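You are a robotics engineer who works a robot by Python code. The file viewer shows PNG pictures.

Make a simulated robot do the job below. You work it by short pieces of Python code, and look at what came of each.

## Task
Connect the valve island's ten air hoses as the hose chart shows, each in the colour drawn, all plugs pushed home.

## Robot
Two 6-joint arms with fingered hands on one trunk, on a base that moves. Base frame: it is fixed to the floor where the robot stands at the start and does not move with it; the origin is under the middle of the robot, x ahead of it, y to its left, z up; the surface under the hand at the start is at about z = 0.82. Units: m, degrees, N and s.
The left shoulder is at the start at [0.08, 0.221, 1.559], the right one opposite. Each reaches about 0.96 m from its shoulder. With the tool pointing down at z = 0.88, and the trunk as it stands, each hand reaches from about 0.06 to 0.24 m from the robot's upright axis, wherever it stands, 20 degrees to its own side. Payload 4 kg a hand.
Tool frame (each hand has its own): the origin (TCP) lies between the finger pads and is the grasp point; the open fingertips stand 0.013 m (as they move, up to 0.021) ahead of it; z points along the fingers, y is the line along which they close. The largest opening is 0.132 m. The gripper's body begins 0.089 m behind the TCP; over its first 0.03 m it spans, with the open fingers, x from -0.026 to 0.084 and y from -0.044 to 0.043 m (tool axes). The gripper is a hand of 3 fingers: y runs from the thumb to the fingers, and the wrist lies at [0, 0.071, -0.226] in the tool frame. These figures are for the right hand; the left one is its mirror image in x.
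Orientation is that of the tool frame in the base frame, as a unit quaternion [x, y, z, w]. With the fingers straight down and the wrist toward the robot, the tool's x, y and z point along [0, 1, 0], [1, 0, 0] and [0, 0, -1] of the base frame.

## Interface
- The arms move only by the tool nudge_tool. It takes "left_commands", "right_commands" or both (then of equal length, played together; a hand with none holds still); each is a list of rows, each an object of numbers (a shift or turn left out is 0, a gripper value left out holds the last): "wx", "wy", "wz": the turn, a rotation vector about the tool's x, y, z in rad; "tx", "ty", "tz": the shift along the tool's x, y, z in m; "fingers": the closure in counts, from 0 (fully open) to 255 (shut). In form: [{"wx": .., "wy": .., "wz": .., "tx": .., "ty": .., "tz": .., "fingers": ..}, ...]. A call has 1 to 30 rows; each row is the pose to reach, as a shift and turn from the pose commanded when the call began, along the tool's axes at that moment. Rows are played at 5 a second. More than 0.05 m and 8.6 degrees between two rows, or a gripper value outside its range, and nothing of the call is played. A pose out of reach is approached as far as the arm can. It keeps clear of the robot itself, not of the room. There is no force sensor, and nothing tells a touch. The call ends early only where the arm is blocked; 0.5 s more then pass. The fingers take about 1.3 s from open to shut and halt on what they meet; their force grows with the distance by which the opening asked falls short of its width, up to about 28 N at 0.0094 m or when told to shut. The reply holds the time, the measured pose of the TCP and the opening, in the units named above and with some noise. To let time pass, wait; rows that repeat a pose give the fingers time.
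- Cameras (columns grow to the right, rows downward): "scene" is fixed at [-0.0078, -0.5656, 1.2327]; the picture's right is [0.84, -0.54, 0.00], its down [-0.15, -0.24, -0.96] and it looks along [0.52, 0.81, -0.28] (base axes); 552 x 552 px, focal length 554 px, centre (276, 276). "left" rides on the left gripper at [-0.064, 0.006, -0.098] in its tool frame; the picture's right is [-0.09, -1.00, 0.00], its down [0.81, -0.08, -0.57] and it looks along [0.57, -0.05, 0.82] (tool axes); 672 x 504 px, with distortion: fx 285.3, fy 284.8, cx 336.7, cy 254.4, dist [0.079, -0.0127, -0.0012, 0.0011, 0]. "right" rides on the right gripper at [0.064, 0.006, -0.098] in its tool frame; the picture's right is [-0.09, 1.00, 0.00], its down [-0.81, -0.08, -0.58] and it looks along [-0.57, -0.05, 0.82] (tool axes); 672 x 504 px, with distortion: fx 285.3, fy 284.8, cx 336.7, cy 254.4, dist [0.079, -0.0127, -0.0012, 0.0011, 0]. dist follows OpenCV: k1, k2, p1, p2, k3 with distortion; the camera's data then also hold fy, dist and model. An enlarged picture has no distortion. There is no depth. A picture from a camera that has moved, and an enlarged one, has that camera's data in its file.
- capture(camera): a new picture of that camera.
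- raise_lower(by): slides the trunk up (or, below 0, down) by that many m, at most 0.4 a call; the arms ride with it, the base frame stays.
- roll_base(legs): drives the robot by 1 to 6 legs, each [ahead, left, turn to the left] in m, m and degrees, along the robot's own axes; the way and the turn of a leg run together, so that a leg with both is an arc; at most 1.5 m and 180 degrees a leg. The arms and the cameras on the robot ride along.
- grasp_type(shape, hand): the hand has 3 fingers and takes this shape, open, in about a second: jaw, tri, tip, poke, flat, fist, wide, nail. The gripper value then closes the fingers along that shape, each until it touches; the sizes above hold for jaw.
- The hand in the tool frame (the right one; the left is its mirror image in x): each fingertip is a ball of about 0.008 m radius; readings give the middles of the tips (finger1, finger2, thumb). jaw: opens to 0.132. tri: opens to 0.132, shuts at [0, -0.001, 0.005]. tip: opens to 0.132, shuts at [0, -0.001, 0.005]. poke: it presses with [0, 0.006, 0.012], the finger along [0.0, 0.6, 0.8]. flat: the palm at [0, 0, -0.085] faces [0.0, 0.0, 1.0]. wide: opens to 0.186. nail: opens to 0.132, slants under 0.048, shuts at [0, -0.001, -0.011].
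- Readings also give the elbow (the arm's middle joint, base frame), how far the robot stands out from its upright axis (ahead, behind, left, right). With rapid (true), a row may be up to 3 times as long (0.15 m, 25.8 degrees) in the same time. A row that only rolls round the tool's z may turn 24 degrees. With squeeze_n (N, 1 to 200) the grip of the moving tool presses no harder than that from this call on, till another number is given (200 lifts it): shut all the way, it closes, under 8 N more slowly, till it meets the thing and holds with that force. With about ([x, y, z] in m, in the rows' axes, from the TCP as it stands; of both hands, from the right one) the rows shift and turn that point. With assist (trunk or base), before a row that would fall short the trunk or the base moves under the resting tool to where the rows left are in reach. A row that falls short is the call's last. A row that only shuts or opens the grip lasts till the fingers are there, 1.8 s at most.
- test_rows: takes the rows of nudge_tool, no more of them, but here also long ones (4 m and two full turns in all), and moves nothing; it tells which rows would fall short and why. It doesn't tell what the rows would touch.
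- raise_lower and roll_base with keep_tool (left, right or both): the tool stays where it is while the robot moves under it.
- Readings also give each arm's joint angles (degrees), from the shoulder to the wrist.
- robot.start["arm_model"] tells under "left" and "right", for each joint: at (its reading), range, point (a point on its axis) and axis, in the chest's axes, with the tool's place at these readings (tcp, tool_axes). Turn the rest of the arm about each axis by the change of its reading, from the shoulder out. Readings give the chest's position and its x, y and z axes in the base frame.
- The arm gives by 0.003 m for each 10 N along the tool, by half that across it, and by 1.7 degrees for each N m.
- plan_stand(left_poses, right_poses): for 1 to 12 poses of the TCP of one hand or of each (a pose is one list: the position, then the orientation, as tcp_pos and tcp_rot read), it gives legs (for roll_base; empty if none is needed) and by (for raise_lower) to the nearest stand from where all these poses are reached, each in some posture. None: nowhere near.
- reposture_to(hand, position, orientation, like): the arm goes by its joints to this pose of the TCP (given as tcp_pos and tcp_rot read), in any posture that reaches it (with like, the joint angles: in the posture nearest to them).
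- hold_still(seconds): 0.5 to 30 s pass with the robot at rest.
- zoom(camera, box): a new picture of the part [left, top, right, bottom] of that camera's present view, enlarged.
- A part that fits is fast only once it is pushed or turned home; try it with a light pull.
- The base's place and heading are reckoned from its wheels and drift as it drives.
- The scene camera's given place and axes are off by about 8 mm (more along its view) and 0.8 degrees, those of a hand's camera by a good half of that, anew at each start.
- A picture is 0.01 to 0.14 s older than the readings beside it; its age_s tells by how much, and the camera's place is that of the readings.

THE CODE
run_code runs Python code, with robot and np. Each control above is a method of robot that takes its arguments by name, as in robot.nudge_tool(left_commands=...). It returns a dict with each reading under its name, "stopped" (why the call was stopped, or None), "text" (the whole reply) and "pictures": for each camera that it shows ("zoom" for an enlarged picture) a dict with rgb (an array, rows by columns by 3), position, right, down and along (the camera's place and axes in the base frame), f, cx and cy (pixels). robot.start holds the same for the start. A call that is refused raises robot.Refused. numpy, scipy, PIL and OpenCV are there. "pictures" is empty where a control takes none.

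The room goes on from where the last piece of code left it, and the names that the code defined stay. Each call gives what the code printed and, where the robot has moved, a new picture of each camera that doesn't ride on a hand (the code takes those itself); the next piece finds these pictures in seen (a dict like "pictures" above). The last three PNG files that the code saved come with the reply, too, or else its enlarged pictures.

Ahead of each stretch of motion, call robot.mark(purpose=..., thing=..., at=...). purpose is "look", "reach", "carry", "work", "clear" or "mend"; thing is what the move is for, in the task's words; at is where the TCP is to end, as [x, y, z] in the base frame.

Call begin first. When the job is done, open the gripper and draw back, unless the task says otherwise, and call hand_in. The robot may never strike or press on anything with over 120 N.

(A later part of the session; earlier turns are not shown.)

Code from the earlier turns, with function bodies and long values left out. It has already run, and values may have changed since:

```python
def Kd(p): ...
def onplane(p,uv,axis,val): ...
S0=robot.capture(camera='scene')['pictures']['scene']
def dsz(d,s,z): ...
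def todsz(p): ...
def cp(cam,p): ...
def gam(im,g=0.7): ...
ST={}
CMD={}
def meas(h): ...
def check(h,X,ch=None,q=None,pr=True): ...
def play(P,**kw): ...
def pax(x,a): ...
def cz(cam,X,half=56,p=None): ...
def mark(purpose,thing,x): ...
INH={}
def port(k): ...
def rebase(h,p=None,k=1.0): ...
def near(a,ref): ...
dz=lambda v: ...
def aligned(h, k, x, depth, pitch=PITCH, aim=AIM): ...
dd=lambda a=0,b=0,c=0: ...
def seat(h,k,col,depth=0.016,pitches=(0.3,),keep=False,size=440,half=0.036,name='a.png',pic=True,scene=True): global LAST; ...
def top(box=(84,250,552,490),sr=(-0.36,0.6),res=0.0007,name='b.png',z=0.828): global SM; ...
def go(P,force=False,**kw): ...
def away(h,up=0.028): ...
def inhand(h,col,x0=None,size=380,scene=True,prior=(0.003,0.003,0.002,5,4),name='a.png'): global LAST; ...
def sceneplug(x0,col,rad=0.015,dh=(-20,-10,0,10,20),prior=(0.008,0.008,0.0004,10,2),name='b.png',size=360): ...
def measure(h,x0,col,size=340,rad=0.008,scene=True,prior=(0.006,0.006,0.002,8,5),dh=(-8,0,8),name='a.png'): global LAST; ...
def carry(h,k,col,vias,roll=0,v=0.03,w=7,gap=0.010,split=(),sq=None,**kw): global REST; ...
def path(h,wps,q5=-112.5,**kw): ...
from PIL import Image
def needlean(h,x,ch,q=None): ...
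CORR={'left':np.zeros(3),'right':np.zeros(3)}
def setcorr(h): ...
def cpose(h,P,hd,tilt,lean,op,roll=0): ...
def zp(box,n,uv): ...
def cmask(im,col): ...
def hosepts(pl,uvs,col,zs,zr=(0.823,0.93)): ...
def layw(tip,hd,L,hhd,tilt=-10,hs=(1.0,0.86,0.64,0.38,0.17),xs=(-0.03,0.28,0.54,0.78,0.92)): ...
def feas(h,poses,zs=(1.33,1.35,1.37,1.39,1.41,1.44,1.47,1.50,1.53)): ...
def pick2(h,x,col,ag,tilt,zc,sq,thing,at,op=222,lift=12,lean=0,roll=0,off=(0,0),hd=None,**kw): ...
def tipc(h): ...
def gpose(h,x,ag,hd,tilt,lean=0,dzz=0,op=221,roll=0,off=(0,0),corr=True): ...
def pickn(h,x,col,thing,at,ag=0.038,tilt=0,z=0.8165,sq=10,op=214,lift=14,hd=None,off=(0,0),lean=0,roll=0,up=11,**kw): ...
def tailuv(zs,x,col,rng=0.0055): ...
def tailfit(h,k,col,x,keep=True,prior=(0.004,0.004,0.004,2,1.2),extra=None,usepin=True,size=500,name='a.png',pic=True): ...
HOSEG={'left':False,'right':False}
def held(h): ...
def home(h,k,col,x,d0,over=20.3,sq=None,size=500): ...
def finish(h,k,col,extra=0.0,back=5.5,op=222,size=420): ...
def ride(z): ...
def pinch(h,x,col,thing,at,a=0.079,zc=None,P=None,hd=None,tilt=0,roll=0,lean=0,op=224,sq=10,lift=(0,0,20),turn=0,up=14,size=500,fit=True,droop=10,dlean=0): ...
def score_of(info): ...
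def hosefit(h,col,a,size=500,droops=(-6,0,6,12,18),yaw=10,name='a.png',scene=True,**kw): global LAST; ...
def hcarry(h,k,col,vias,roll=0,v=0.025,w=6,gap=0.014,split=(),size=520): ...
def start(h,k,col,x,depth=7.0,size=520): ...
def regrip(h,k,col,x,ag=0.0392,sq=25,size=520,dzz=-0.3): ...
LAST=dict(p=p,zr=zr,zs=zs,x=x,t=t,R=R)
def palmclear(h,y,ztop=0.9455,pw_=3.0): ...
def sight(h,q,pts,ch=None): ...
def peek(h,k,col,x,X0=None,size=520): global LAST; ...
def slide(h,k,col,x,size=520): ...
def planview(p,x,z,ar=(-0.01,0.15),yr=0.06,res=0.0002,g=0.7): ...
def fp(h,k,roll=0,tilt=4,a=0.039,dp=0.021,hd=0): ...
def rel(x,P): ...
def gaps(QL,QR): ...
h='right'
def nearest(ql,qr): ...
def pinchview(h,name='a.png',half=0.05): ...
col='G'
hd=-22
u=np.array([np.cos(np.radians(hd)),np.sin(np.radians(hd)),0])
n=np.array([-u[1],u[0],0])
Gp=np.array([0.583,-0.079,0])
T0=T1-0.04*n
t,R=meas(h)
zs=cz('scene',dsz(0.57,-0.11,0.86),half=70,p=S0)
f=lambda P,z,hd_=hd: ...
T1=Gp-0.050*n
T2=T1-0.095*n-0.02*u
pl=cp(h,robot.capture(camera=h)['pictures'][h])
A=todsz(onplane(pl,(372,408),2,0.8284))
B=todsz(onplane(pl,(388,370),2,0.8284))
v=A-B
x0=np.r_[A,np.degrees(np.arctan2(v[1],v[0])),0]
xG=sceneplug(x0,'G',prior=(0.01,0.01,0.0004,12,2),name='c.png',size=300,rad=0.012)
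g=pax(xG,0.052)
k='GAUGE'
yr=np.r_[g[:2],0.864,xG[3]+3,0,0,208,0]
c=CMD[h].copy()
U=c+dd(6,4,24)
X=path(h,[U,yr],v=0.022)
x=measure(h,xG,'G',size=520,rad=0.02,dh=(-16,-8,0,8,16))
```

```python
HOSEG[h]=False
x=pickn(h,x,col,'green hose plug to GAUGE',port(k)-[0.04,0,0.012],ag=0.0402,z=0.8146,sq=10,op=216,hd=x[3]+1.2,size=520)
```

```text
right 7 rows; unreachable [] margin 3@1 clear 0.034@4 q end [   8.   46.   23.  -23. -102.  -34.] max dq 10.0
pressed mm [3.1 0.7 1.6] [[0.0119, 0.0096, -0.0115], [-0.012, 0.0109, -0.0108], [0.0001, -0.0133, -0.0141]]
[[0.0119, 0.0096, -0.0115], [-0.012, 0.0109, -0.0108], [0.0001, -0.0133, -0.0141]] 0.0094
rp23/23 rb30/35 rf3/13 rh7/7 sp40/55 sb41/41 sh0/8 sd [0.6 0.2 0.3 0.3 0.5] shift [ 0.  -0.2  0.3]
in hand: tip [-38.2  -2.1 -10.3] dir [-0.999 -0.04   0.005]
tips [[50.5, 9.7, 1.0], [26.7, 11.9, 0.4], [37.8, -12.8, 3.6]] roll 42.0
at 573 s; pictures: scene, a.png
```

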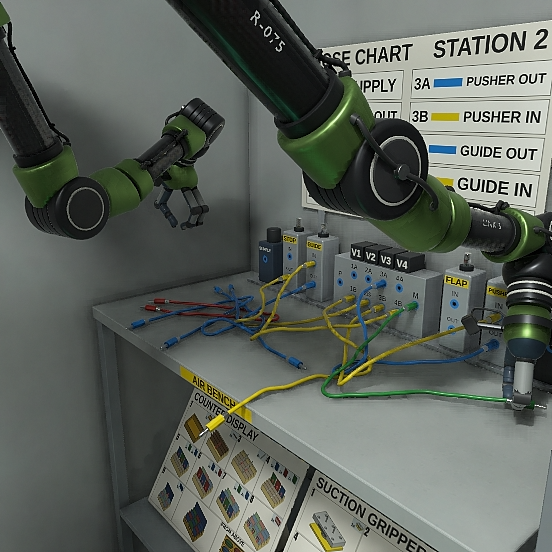

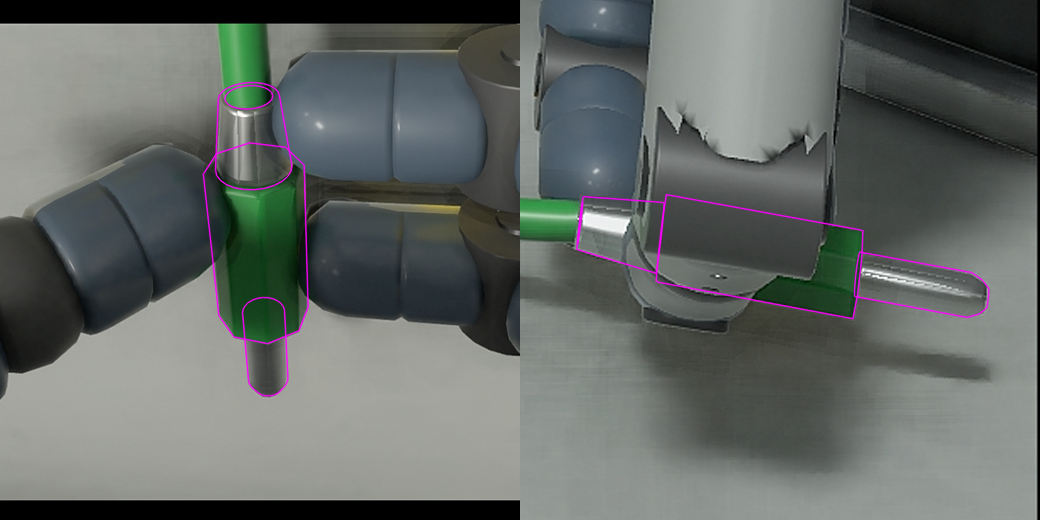

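```python
zs=cz('scene',dsz(0.48,-0.02,0.84),half=46,p=S0); Image.fromarray(gam(zs['rgb'],0.7)).resize((1104,1104),Image.BICUBIC).save('a.png')
top(sr=(-0.36,0.25),name='b.png')
```

```text
at 573 s; pictures: a.png, b.png
```

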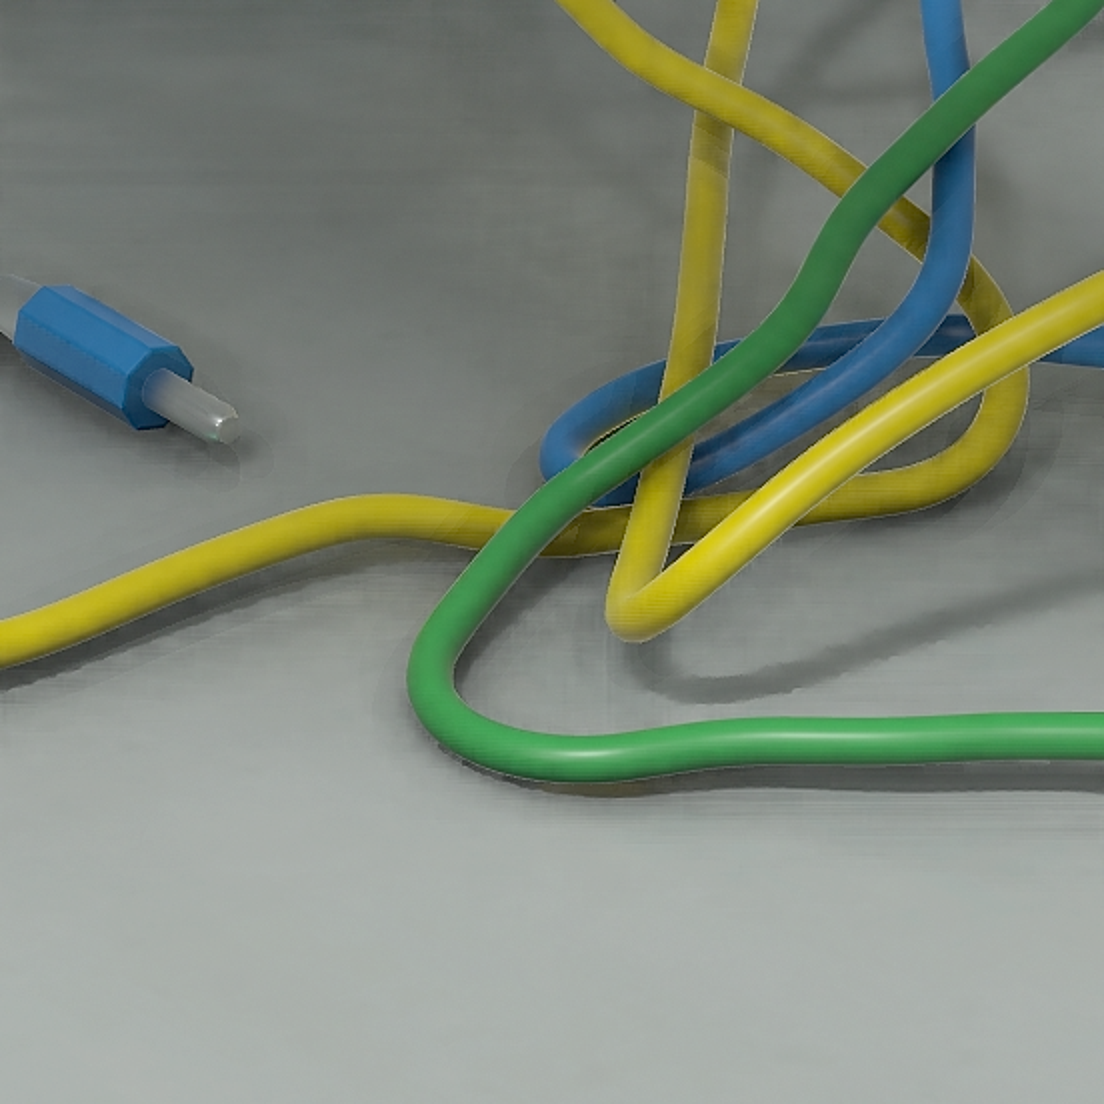

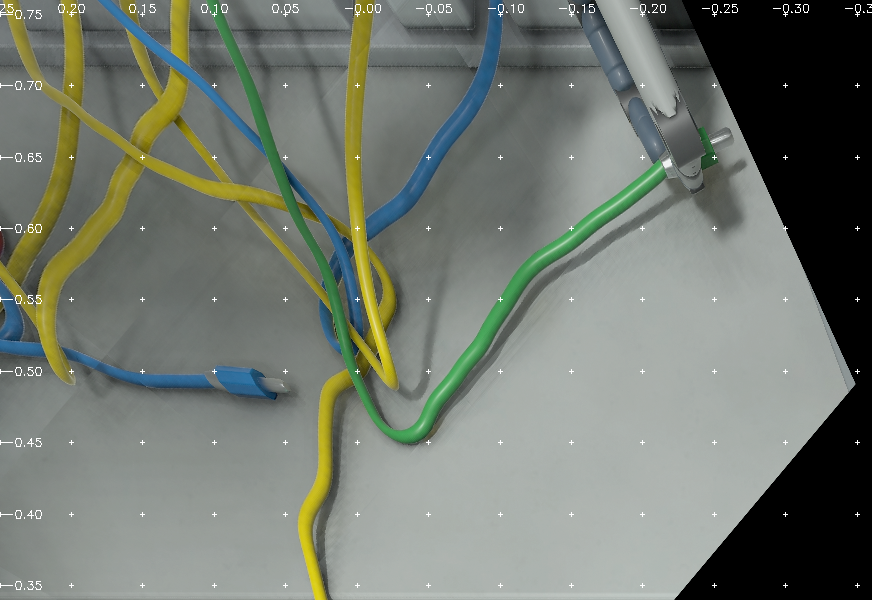

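```python
x=carry(h,k,col,[[0.628,-0.236,0.87,-42,0,0,255,0],[0.652,-0.232,0.895,-14,0,0,255,0]],v=0.018,w=5,split=(0.55,),size=520,gap=0.012)
print(CMD[h])
```

```text
right 15 rows; unreachable [] margin 4@3 clear 0.034@0 q end [  4.  34.  55. -40. -85. -94.] max dq 7.0
[[0.0119, 0.0096, -0.0115], [-0.012, 0.0109, -0.0108], [0.0001, -0.0133, -0.0141]]
[[0.0117, 0.0108, -0.0112], [-0.012, 0.0109, -0.0108], [0.0001, -0.0133, -0.0141]]
ring 90 [-0.9  1.2 -1.1] rp14/24 rb31/38 rf8/16 rh2/9 sp0/2 sb35/36 sf9/15 sh10/13 sd [0.2 0.1 0.2 0.2 0.3] 
 tip-port [-14.6   0.2   0.3] hd,pitch,roll [-1.6  1.2 -3. ] | vs model [-0.6 -0.7  1.2 -1.3  1.1] | tool-cmd [-2.   1.  -0.3] [-0.26 -0.29 -0.11] lean -3.0
[  0.6827  -0.2294   0.8801   2.2809   0.6988   0.     255.       0.    ]
at 577 s; pictures: scene, a.png
```

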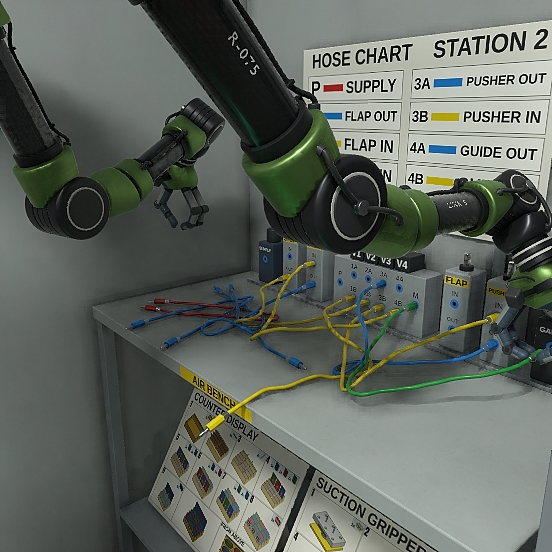

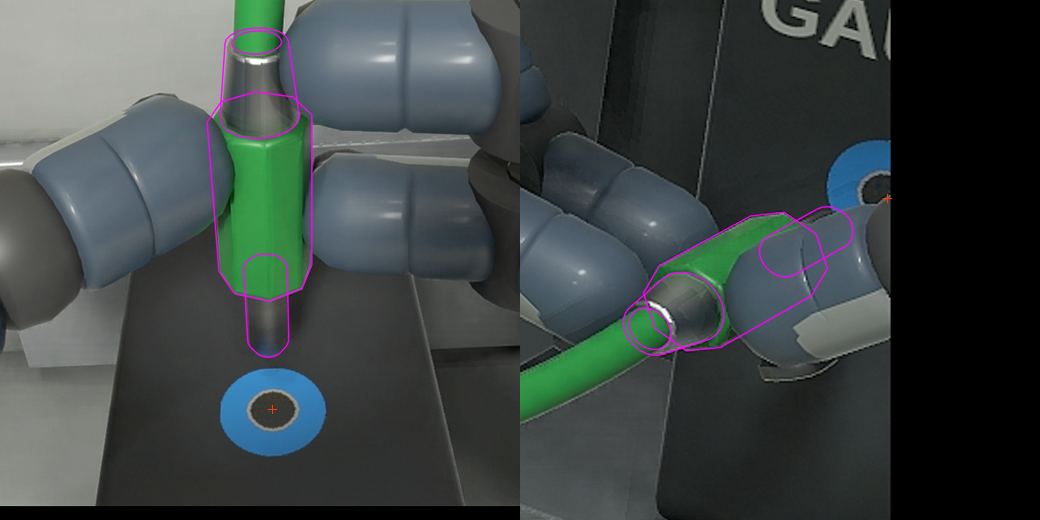

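```python
y=aligned(h,k,x,0,pitch=0.8,aim=np.zeros(3)); mark('work','green hose plug into GAUGE',y+dd(16)); print(y.round(3))
go({h:np.array([y+dd(v) for v in (-11,-6,-2,1.5,4.5,7.5,10)])}); print(ST[h+'_fingertips'])
x=seat(h,k,col,0.008,pitches=(2,0.3),size=520,half=0.04,keep=True)
```

```text
[  0.697  -0.231   0.88    3.89    0.271   0.    255.      0.   ]
right 7 rows; unreachable [] margin 31@0 clear 0.022@6 q end [  4.  40.  45. -40. -81. -92.] max dq 2.0
[[0.0117, 0.0108, -0.0112], [-0.012, 0.0109, -0.0108], [0.0001, -0.0133, -0.0141]]
ring 67 [-0.6  0.7 -0.6] rb30/37 rf16/17 rh1/8 sb30/36 sf16/24 sh2/13 sd [0.2 0.2 0.2 0.3 0.3] 
 DEPTH 8.4 [-0.1  0.1] hd,pitch [-0.1  1.6] | tool-cmd [-2.7  0.7 -0.9] [ 0.04  0.05 -0.29] lean -2.8
at 579 s; pictures: scene, a.png
```

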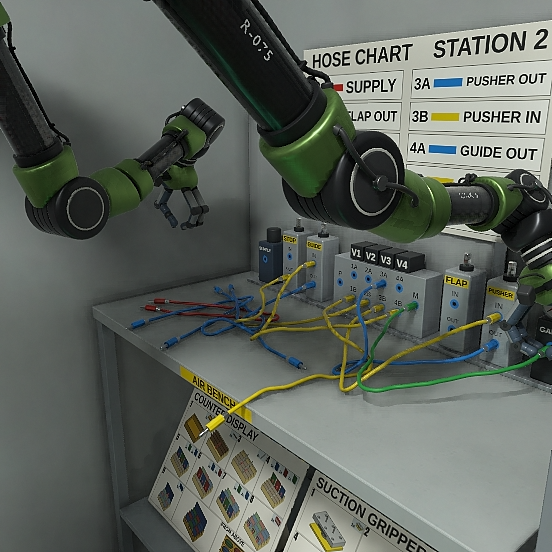

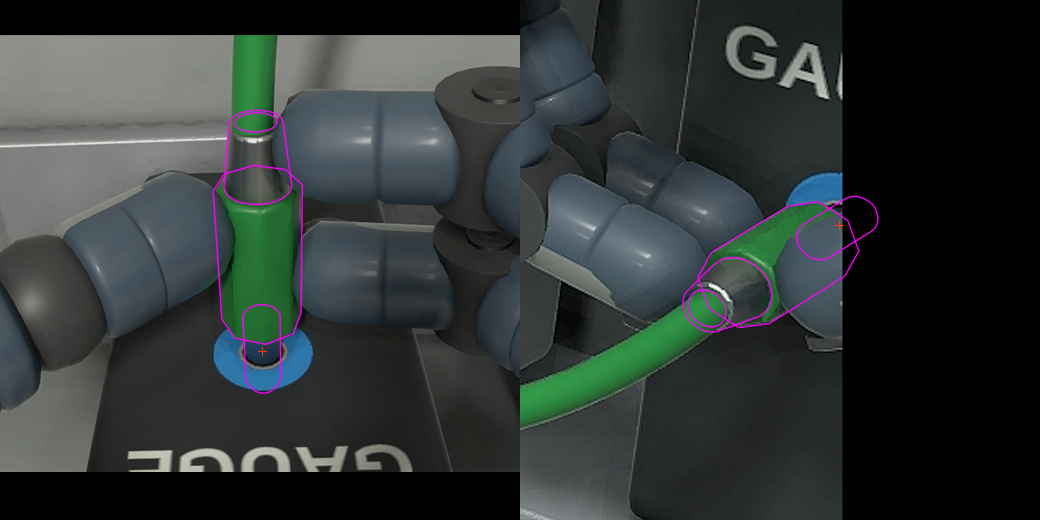

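```python
CORR[h]=CMD[h][:3]-todsz(LAST['t'])-[0.0007,0,0]
o=CMD[h].copy(); o[6]=232; play({h:np.array([o])})
x=regrip(h,k,col,x,ag=0.0398,dzz=-0.8)
d0=x[0]-port(k)[0]; assert d0>0.005
y=aligned(h,k,x,d0,pitch=-0.1,aim=np.zeros(3)); mark('work','green hose plug into GAUGE',y+dd(8))
X=np.array([y+dd(v) for v in np.linspace(0,21-d0*1000,6)]); go({h:X}); print(ST[h+'_fingertips'])
x=seat(h,k,col,0.016,pitches=(0.3,-1.5),size=500,keep=True)
```

```text
right 2 rows; unreachable [] margin 33@0 clear 0.042@0 q end [  4.  35.  53. -40. -82. -89.] max dq 0.0
adj [-2.6  1.2 -1.5] [-2.8  5.3] [[0.0123, 0.011, -0.0108], [-0.0125, 0.0125, -0.0108], [0.0007, -0.0112, -0.0127]]
ring 65 [ 0.1 -0.6  0.2] rb40/45 rf13/15 rh0/8 sb29/37 sf8/12 sh8/13 sd [0.2 0.2 0.2 0.3 0.3] 
 DEPTH 8.9 [0.  0.1] hd,pitch [-2.6  2.4] | tool-cmd [-1.7  0.6 -0.8] [-0.21 -0.33 -0.1 ] lean -3.2
[-39.9  -1.7 -10. ] [-0.997 -0.061  0.05 ]
right 6 rows; unreachable [] margin 34@0 clear 0.024@5 q end [  4.  40.  46. -40. -79. -91.] max dq 1.0
[[0.0123, 0.011, -0.0108], [-0.0125, 0.0125, -0.0108], [0.0007, -0.0112, -0.0127]]
ring 63 [ 0.3 -0.5  0.4] rb30/44 rf12/15 rh0/8 sb27/29 sf8/13 sh8/12 sd [0.2 0.2 0.2 0.3 0.3] 
 DEPTH 15.8 [ 0.3 -0.3] hd,pitch [0.3 0.5] | tool-cmd [-6.4  0.6 -1.4] [ 0.03 -0.33 -0.14] lean -1.9
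at 583 s; pictures: scene, a.png
```

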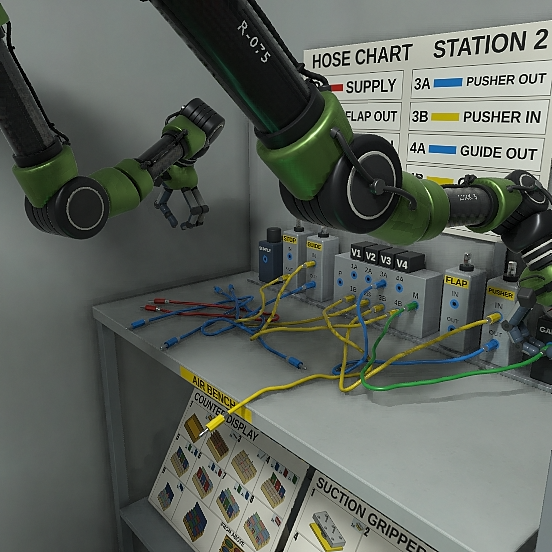

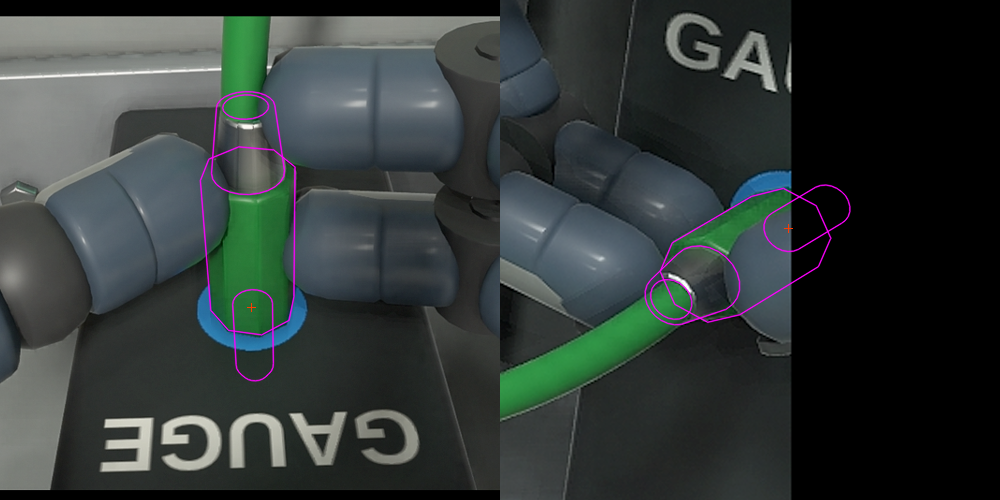

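```python
x=finish(h,k,col,extra=1.0,back=7.3,size=420)
xB=sceneplug([0.49,0.05,0.8284,-92,0],'B',prior=(0.01,0.01,0.0006,12,2),name='c.png',size=400,rad=0.012)
top(sr=(-0.36,0.6),name='b.png')
g=pax(xB,0.04); feas(h,[np.r_[g[:2],0.8155,xB[3],0,0,208,0],np.r_[g[:2],0.8155,xB[3],0,0,208,4],fp(h,'4A',25)],zs=(1.43,1.45,1.47,1.48,1.5))
```

```text
ring 64 [-0.9  0.2 -0.9] rb33/44 rf10/14 rh0/8 sb23/26 sf6/11 sh7/13 sd [0.2 0.2 0.2 0.4 0.3] 
 DEPTH 16.0 [ 0.2 -0.4] hd,pitch [-0.3 -0.5] | tool-cmd [-0.9  1.  -0.3] [ 0.06 -0.01 -0.08] lean -4.0
after pull 16.0
ring 63 [-0.5  0.  -0.5] rb59/74 rf22/22 rh3/10 sb22/39 sf25/31 sh5/13 sd [0.2 0.2 0.2 0.3 0.3] 
 DEPTH 16.0 [-0.1 -0.3] hd,pitch [-1.3 -0.4] | tool-cmd [-2.5  1.6 -0.6] [-0.09 -0.14 -0.1 ] lean -3.3
[  0.4899   0.0494   0.828  -95.1341  -0.5949  33.2203] sp32/45 sb59/79 sd [0.9 0.9 0.7 0.6 0.5]
1.43    --     |    --     |  45/  -89
1.45    --     |    --     |  40/  -85
1.47  56/ -114 |  62/ -113 |  33/  -80
1.48  53/ -112 |  59/ -111 |  29/  -77
1.5  47/ -108 |  53/ -107 |    --
at 586 s; pictures: scene, a.png, c.png, b.png
```

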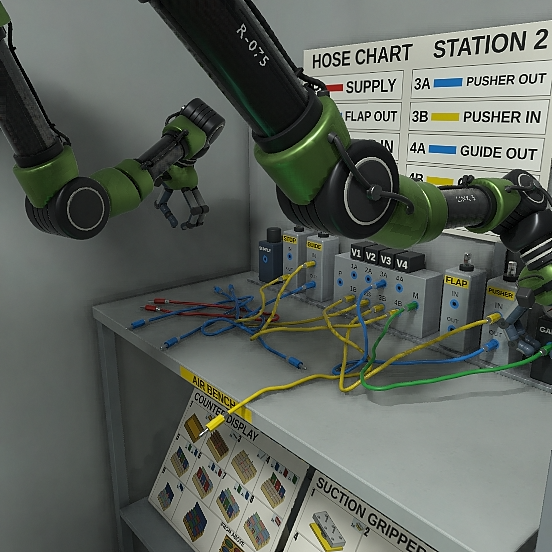

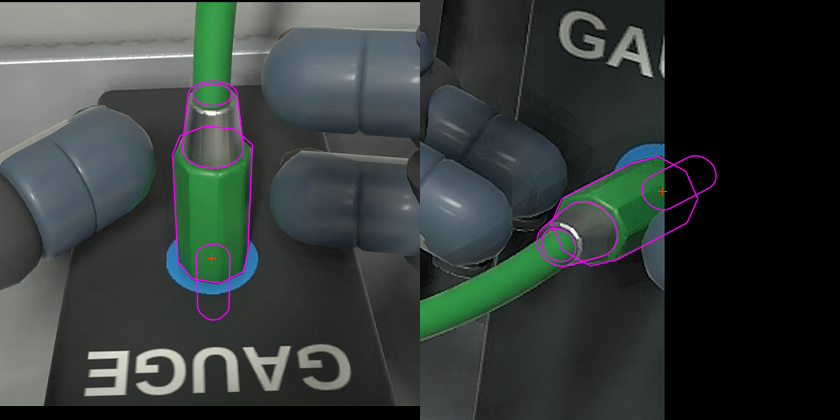

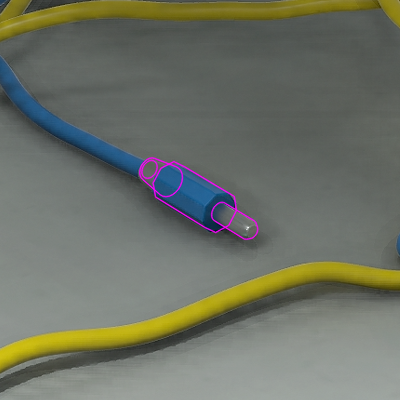

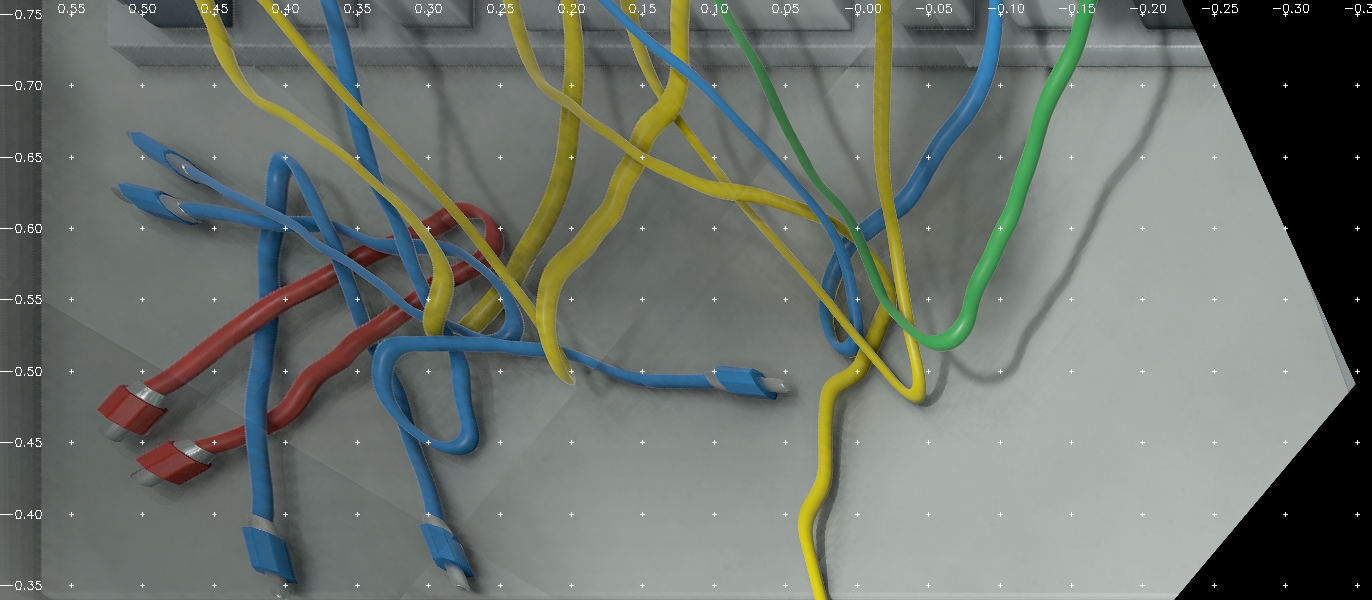

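```python
a1=away(h,0.028); a1[0]-=0.008
mark('clear','green hose plug',a1); go({h:path(h,[CMD[h]+0.4*(a1-CMD[h]),a1],v=0.014,auto=False)}); ride(1.474)
col='B'; k='4A'; g=pax(xB,0.052); yr=np.r_[g[:2],0.864,xB[3],0,0,208,0]; mark('reach','blue hose plug',yr)
X=path(h,[[0.60,-0.12,0.96,-35,0,0,208,0],[0.51,0.06,0.92,-80,0,0,208,0],yr]); print(X[:,7].round(0)); go({h:X})
x=measure(h,xB,'B',size=520,rad=0.005); setcorr(h); Image.fromarray(gam(LAST['p']['rgb'],0.7)).save('b.png')
```

```text
right 4 rows; unreachable [] margin 30@3 clear 0.033@0 q end [  4.  33.  62. -39. -85. -96.] max dq 6.0
trunk 1.474 [array([-0.1, -2.9,  0.2]), array([-2.6,  0.1, -0.5])]
[ 0.  2.  7. 12. 17. 21. 26. 30. 34. 36. 36. 35. 31. 27. 24. 23.]
right 16 rows; unreachable [] margin 2@12 clear 0.053@0 q end [ -30.    8.   87.   12. -107.   37.] max dq 13.0
rp13/28 rb25/60 rf12/18 rh9/9 sp26/45 sb58/78 sd [0.5 0.5 0.4 0.3 0.4] shift [ 1.  -0.3  0.8] 
 plug [  0.4893   0.0494   0.8284 -96.3659   0.3678  32.9824] centre z 0.8282
corr [ 0.1  0.2 -1.4] meas-vis [-1.6  1.  -1.1]
at 592 s; pictures: scene, a.png, b.png
```

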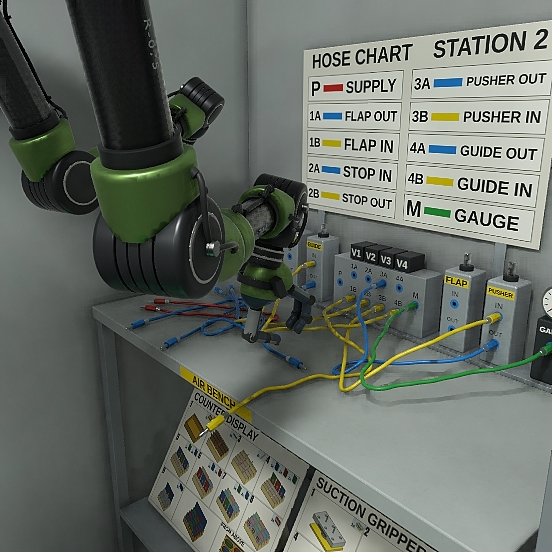

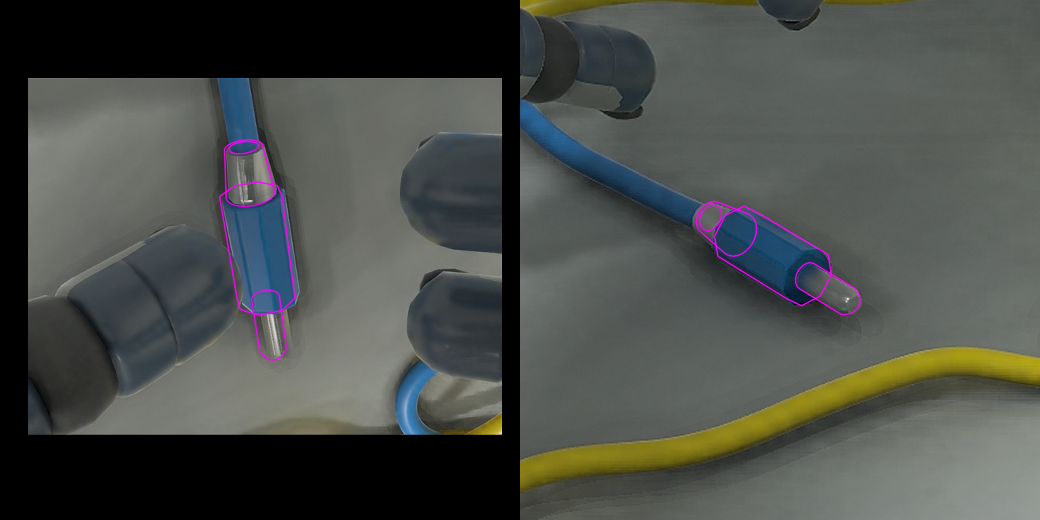

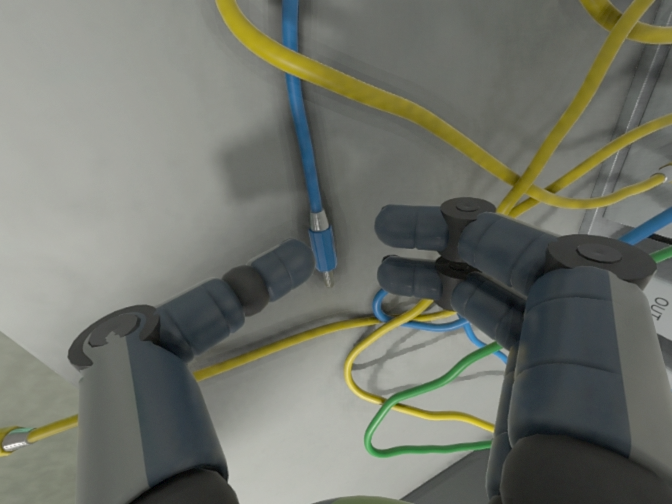

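```python
def down(h,x,col,thing,ag=0.0402,z=0.8160,op=216,tilt=0,roll=0,size=520,dh=1.2):
    hd=near(x[3],CMD[h][3])+(dh if h=='right' else -dh); G=gpose(h,x,ag,hd,tilt,0,0,op=op,roll=roll)
    if z is not None: G[2]=z+CORR[h][2]*0.5
    U=G+dz(13); U[6]=208; U[7]=0.25*CMD[h][7]; X=path(h,[U,G],v=0.016,w=6,auto=False); X[:-1,6]=np.minimum(X[:-1,6],208)
    mark('reach',thing,G); go({h:X}); HOSEG[h]=False; return inhand(h,col,x,size=size)
def shut(h,x,col,thing,at,ag=0.0402,dzz=-1.2,sq=10,lift=(0,0,14),dlean=0,size=520):
    t,R=LAST['t'],LAST['R']; cen=todsz(t+R@tipc(h)); e=pax(x,ag)-cen; G=CMD[h].copy(); G[:2]+=e[:2]; G[2]+=dzz/1000; G2=G.copy(); G2[6]=255
    go({h:np.array([G,G2])},squeeze_n=sq); print('adj',(e*1000).round(1),ST[h+'_fingertips'],((todsz(meas(h)[0])-G[:3])*1000).round(1))
    mark('carry',thing,at); E=G2+dd(*lift); E[7]+=dlean; play({h:np.array([G2+0.15*(E-G2),G2+0.5*(E-G2),E])}); print(ST[h+'_fingertips']); assert held(h)
    INH[h]=(np.array([ag*(1 if h=='left' else -1),-0.0015,-0.0105]),INH[h][1]); return inhand(h,col,size=size)
x=down(h,x,col,'blue hose plug')
```

```text
right 6 rows; unreachable [] margin 2@3 clear 0.080@5 q end [ -24.   24.   54.   20. -113.   31.] max dq 8.0
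rp20/22 rb54/77 rf19/20 rh10/10 sp35/45 sb29/66 sd [0.4 0.5 0.3 0.2 0.3] shift [-0.7 -0.2  1.3]
in hand: tip [-40.4  -0.5 -10.1] dir [-1.     0.006 -0.013]
tips [[52.1, 18.8, 1.2], [28.0, 18.5, 1.5], [40.4, -17.1, 4.1]] roll 12.0
at 594 s; pictures: scene, a.png
```

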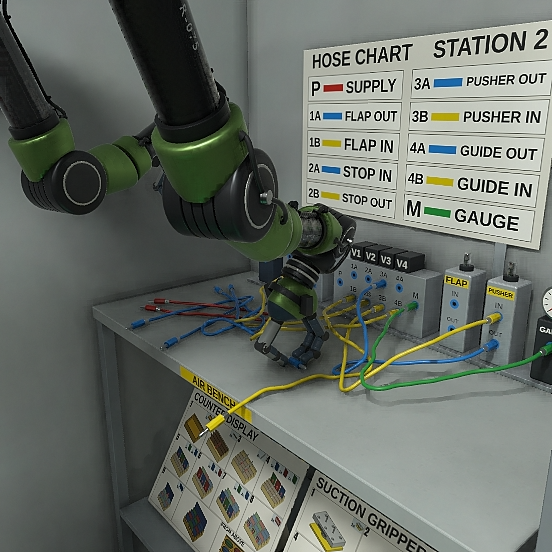

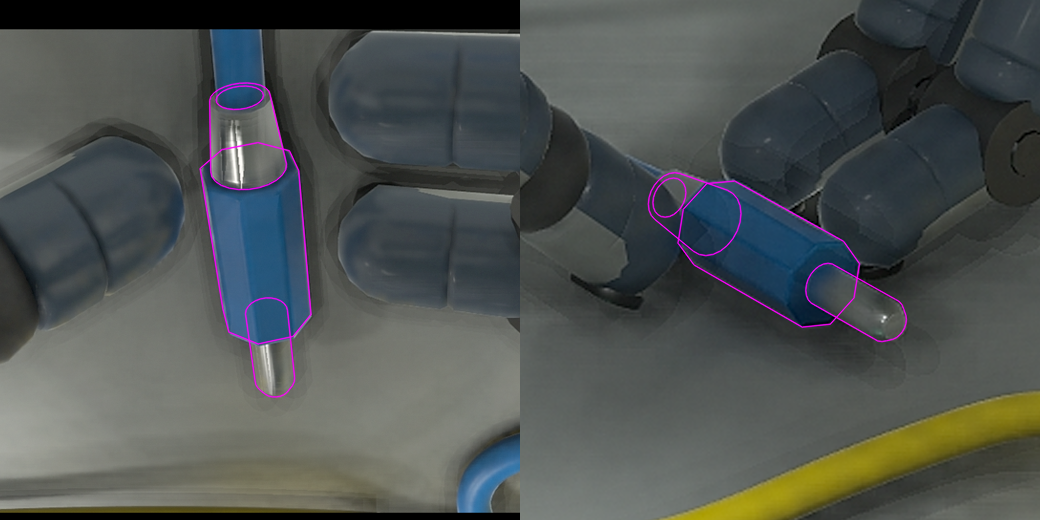

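```python
print(ST[h+'_fingertips'])
x=shut(h,x,col,'blue hose plug to 4A',port(k)-[0.04,0,0.012],dzz=-0.6,lift=(-4,-6,14),dlean=5)
```

```text
[[0.0119, 0.018, -0.0107], [-0.0122, 0.0178, -0.0113], [0.0, -0.0179, -0.0135]]
right 2 rows; unreachable [] margin 2@0 clear 0.079@0 q end [ -24.   24.   53.   20. -113.   31.] max dq 0.0
adj [ 0.4 -0.2 -2.5] [[0.012, 0.0098, -0.011], [-0.012, 0.0111, -0.0108], [-0.0002, -0.0129, -0.0133]] [-1.   0.   2.6]
[[0.012, 0.0098, -0.011], [-0.012, 0.0111, -0.0108], [-0.0002, -0.0129, -0.0133]]
rp20/23 rb31/43 rf14/14 rh6/6 sp33/45 sb43/56 sd [0.4 0.5 0.3 0.3 0.4] shift [ 0.6 -0.6  0.1]
in hand: tip [-39.9  -2.3 -10.1] dir [-0.999 -0.043 -0.01 ]
tips [[52.3, 9.7, 2.2], [28.4, 12.0, 2.0], [39.1, -12.6, 2.5]] roll 18.0
at 596 s; pictures: scene, a.png
```

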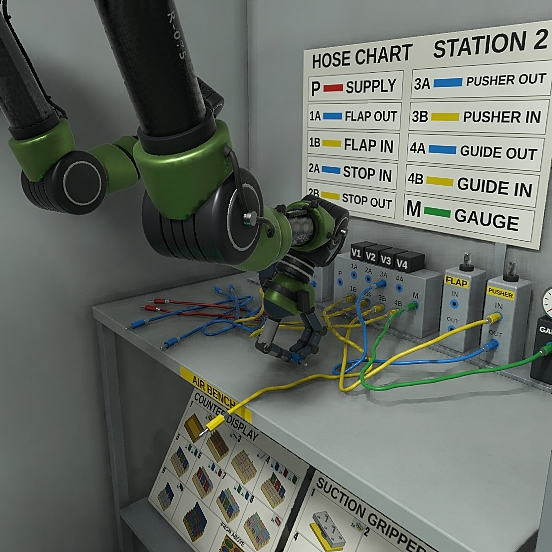

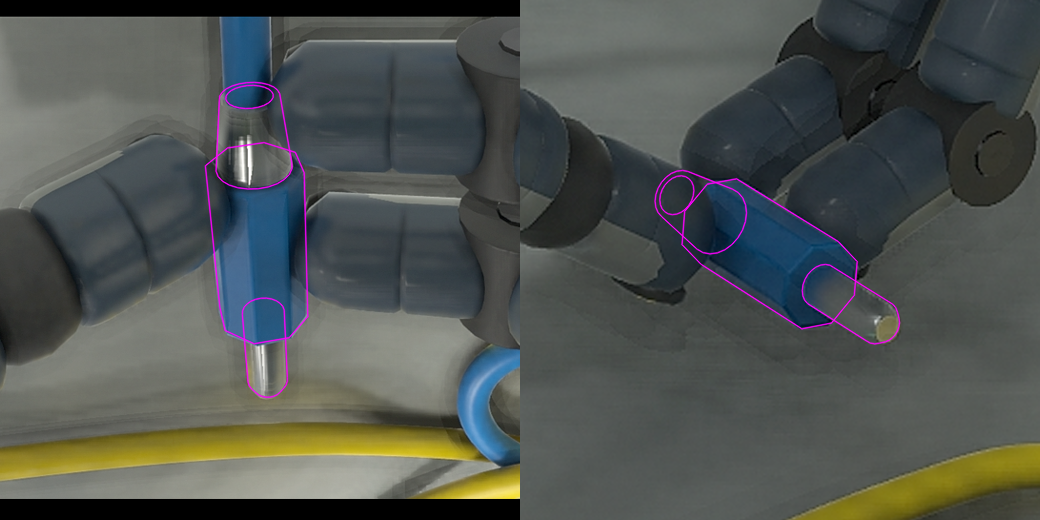

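```python
rebase(h,LAST['p'])
X=path(h,[[0.445,0.055,0.85,-106,0,0,255,0],[0.405,0.005,0.885,-106,0,0,255,0]],v=0.018,w=5); print(X[:,7].round(0)); go({h:X},squeeze_n=12); print(ST[h+'_fingertips'],held(h))
z1=cz('scene',dsz(0.49,0.24,0.84),half=60,p=S0); Image.fromarray(gam(z1['rgb'],0.6)).resize((1104,1104),Image.BICUBIC).save('b.png')
Image.fromarray(gam(robot.capture(camera=h)['pictures'][h]['rgb'],0.7)).save('a.png')
```

```text
[ 7. 10. 10. 11. 13. 16. 17. 19. 20. 20.]
right 10 rows; unreachable [] margin 1@0 clear 0.093@0 q end [ -20.  -10.  110.   17. -113.   39.] max dq 6.0
[[0.012, 0.0098, -0.011], [-0.012, 0.0111, -0.0108], [0.0, -0.012, -0.0147]] True
at 598 s; pictures: scene, b.png, a.png
```

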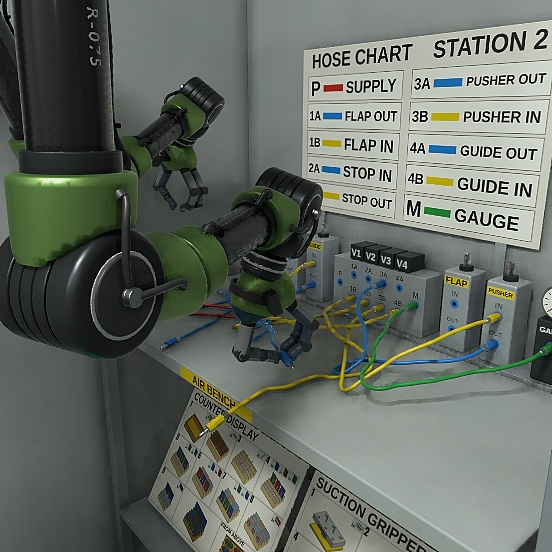

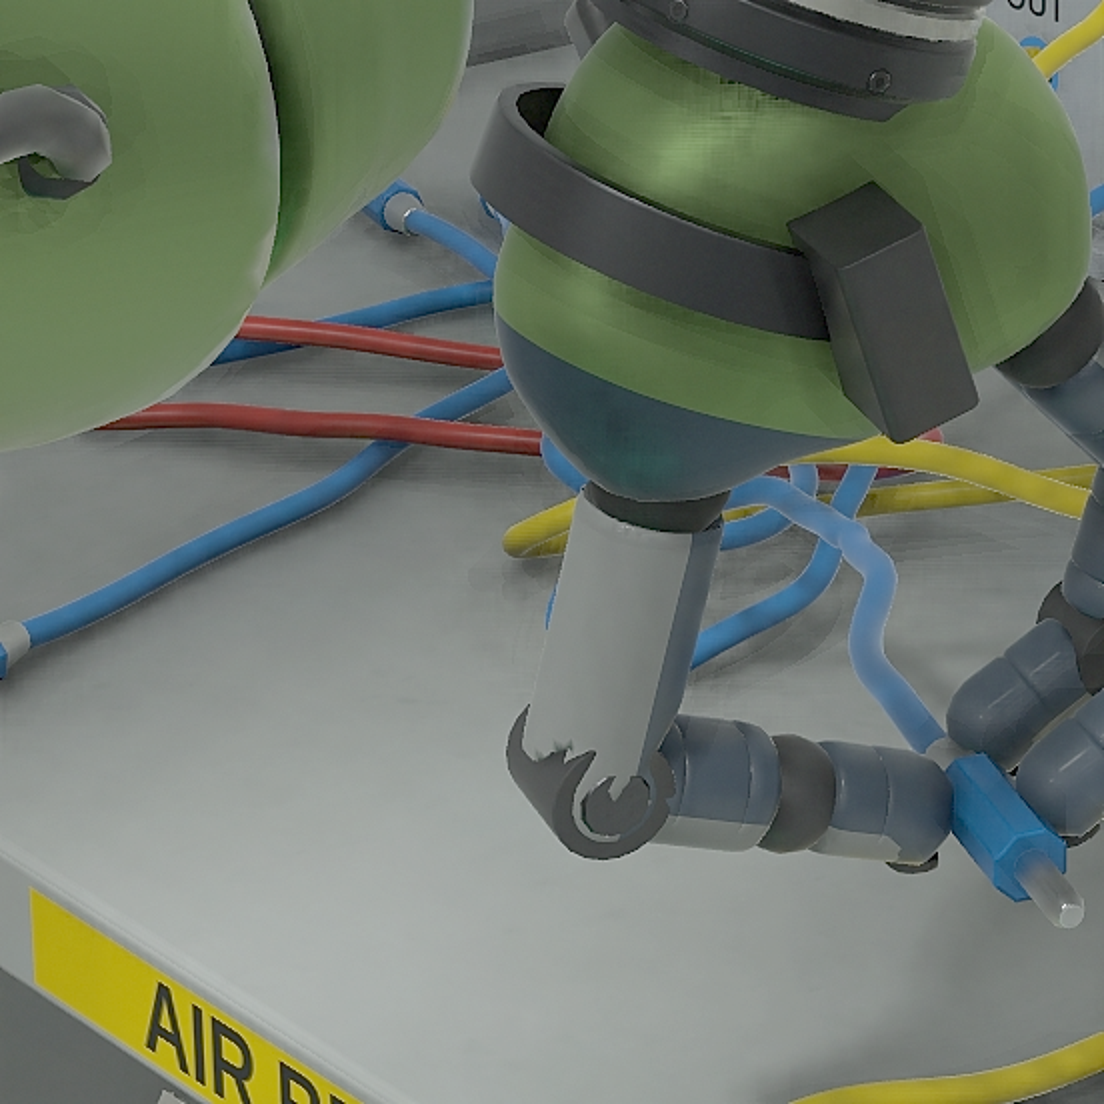

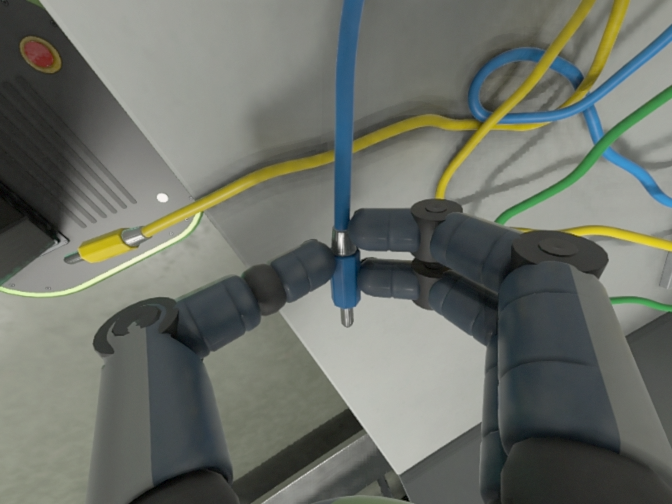

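```python
X=path(h,[[0.44,0.0,0.945,-80,0,0,255,0],[0.53,0.02,0.965,-42,0,5,255,0],[0.60,0.04,0.95,-16,0,15,255,0]],v=0.02,w=5.5); print(X[:,7].round(0)); go({h:X}); print(ST[h+'_fingertips'],held(h))
z1=cz('scene',dsz(0.53,0.18,0.85),half=60,p=S0); Image.fromarray(gam(z1['rgb'],0.6)).resize((1104,1104),Image.BICUBIC).save('b.png')
Image.fromarray(gam(robot.capture(camera=h)['pictures'][h]['rgb'],0.7)).save('a.png')
```

```text
[23. 28. 29. 31. 33. 36. 38. 39. 39. 39. 39. 38. 36. 33. 31. 27. 23. 19. 15. 11.  8.  7.]
right 22 rows; unreachable [] margin 2@16 clear 0.137@1 q end [ -20.   21.   83.  -24. -111.  -60.] max dq 6.0
[[0.012, 0.0098, -0.011], [-0.012, 0.0111, -0.0108], [0.0, -0.012, -0.0147]] True
at 603 s; pictures: scene, b.png, a.png
```

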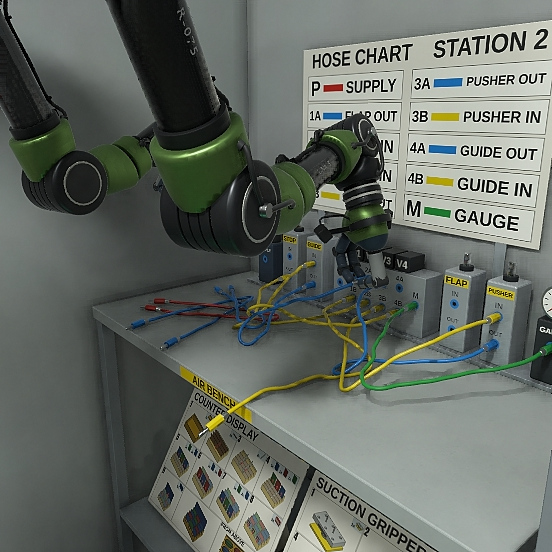

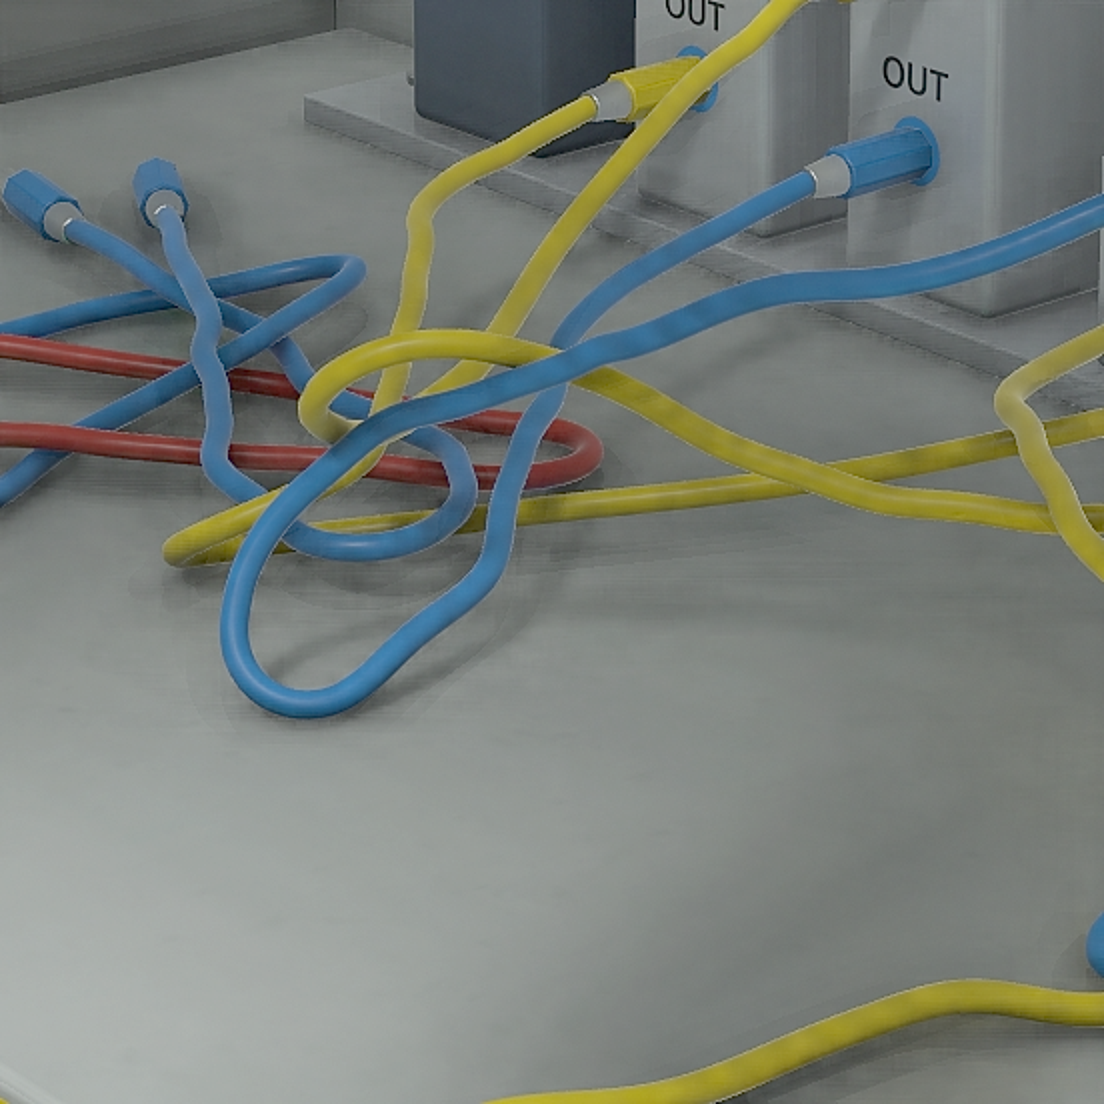

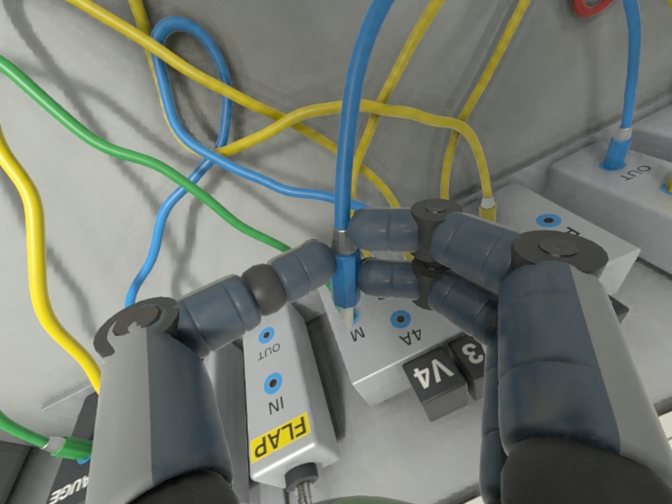

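```python
LAST['p']=robot.capture(camera=h)['pictures'][h]
x=carry(h,k,col,[[0.65,0.052,0.925,-3,0,22,255,0]],roll=25,v=0.016,w=5,size=520,gap=0.012); print(CMD[h])
```

```text
right 8 rows; unreachable [] margin 5@0 clear 0.044@7 q end [-15.  40.  45. -15. -87. -77.] max dq 6.0
[[0.012, 0.0098, -0.011], [-0.012, 0.0111, -0.0108], [0.0, -0.012, -0.0147]]
ring 90 [ 0.7 -0.5  0.7] rp25/25 rb13/39 rf11/12 rh1/7 sp6/14 sb27/35 sf5/8 sh7/7 sd [0.2 0.1 0.2 0.3 0.3] 
 tip-port [-11.8  -1.   -0.2] hd,pitch,roll [-2.6  2.  27.4] | vs model [-1.4 -1.6  2.3 -2.6  1.7] | tool-cmd [ 1.5  0.6 -2.1] [-0.05 -0.07  0.03] lean -3.1
[  0.6812   0.0617   0.9058   2.4978   0.9142  25.     255.       0.    ]
at 606 s; pictures: scene, a.png
```

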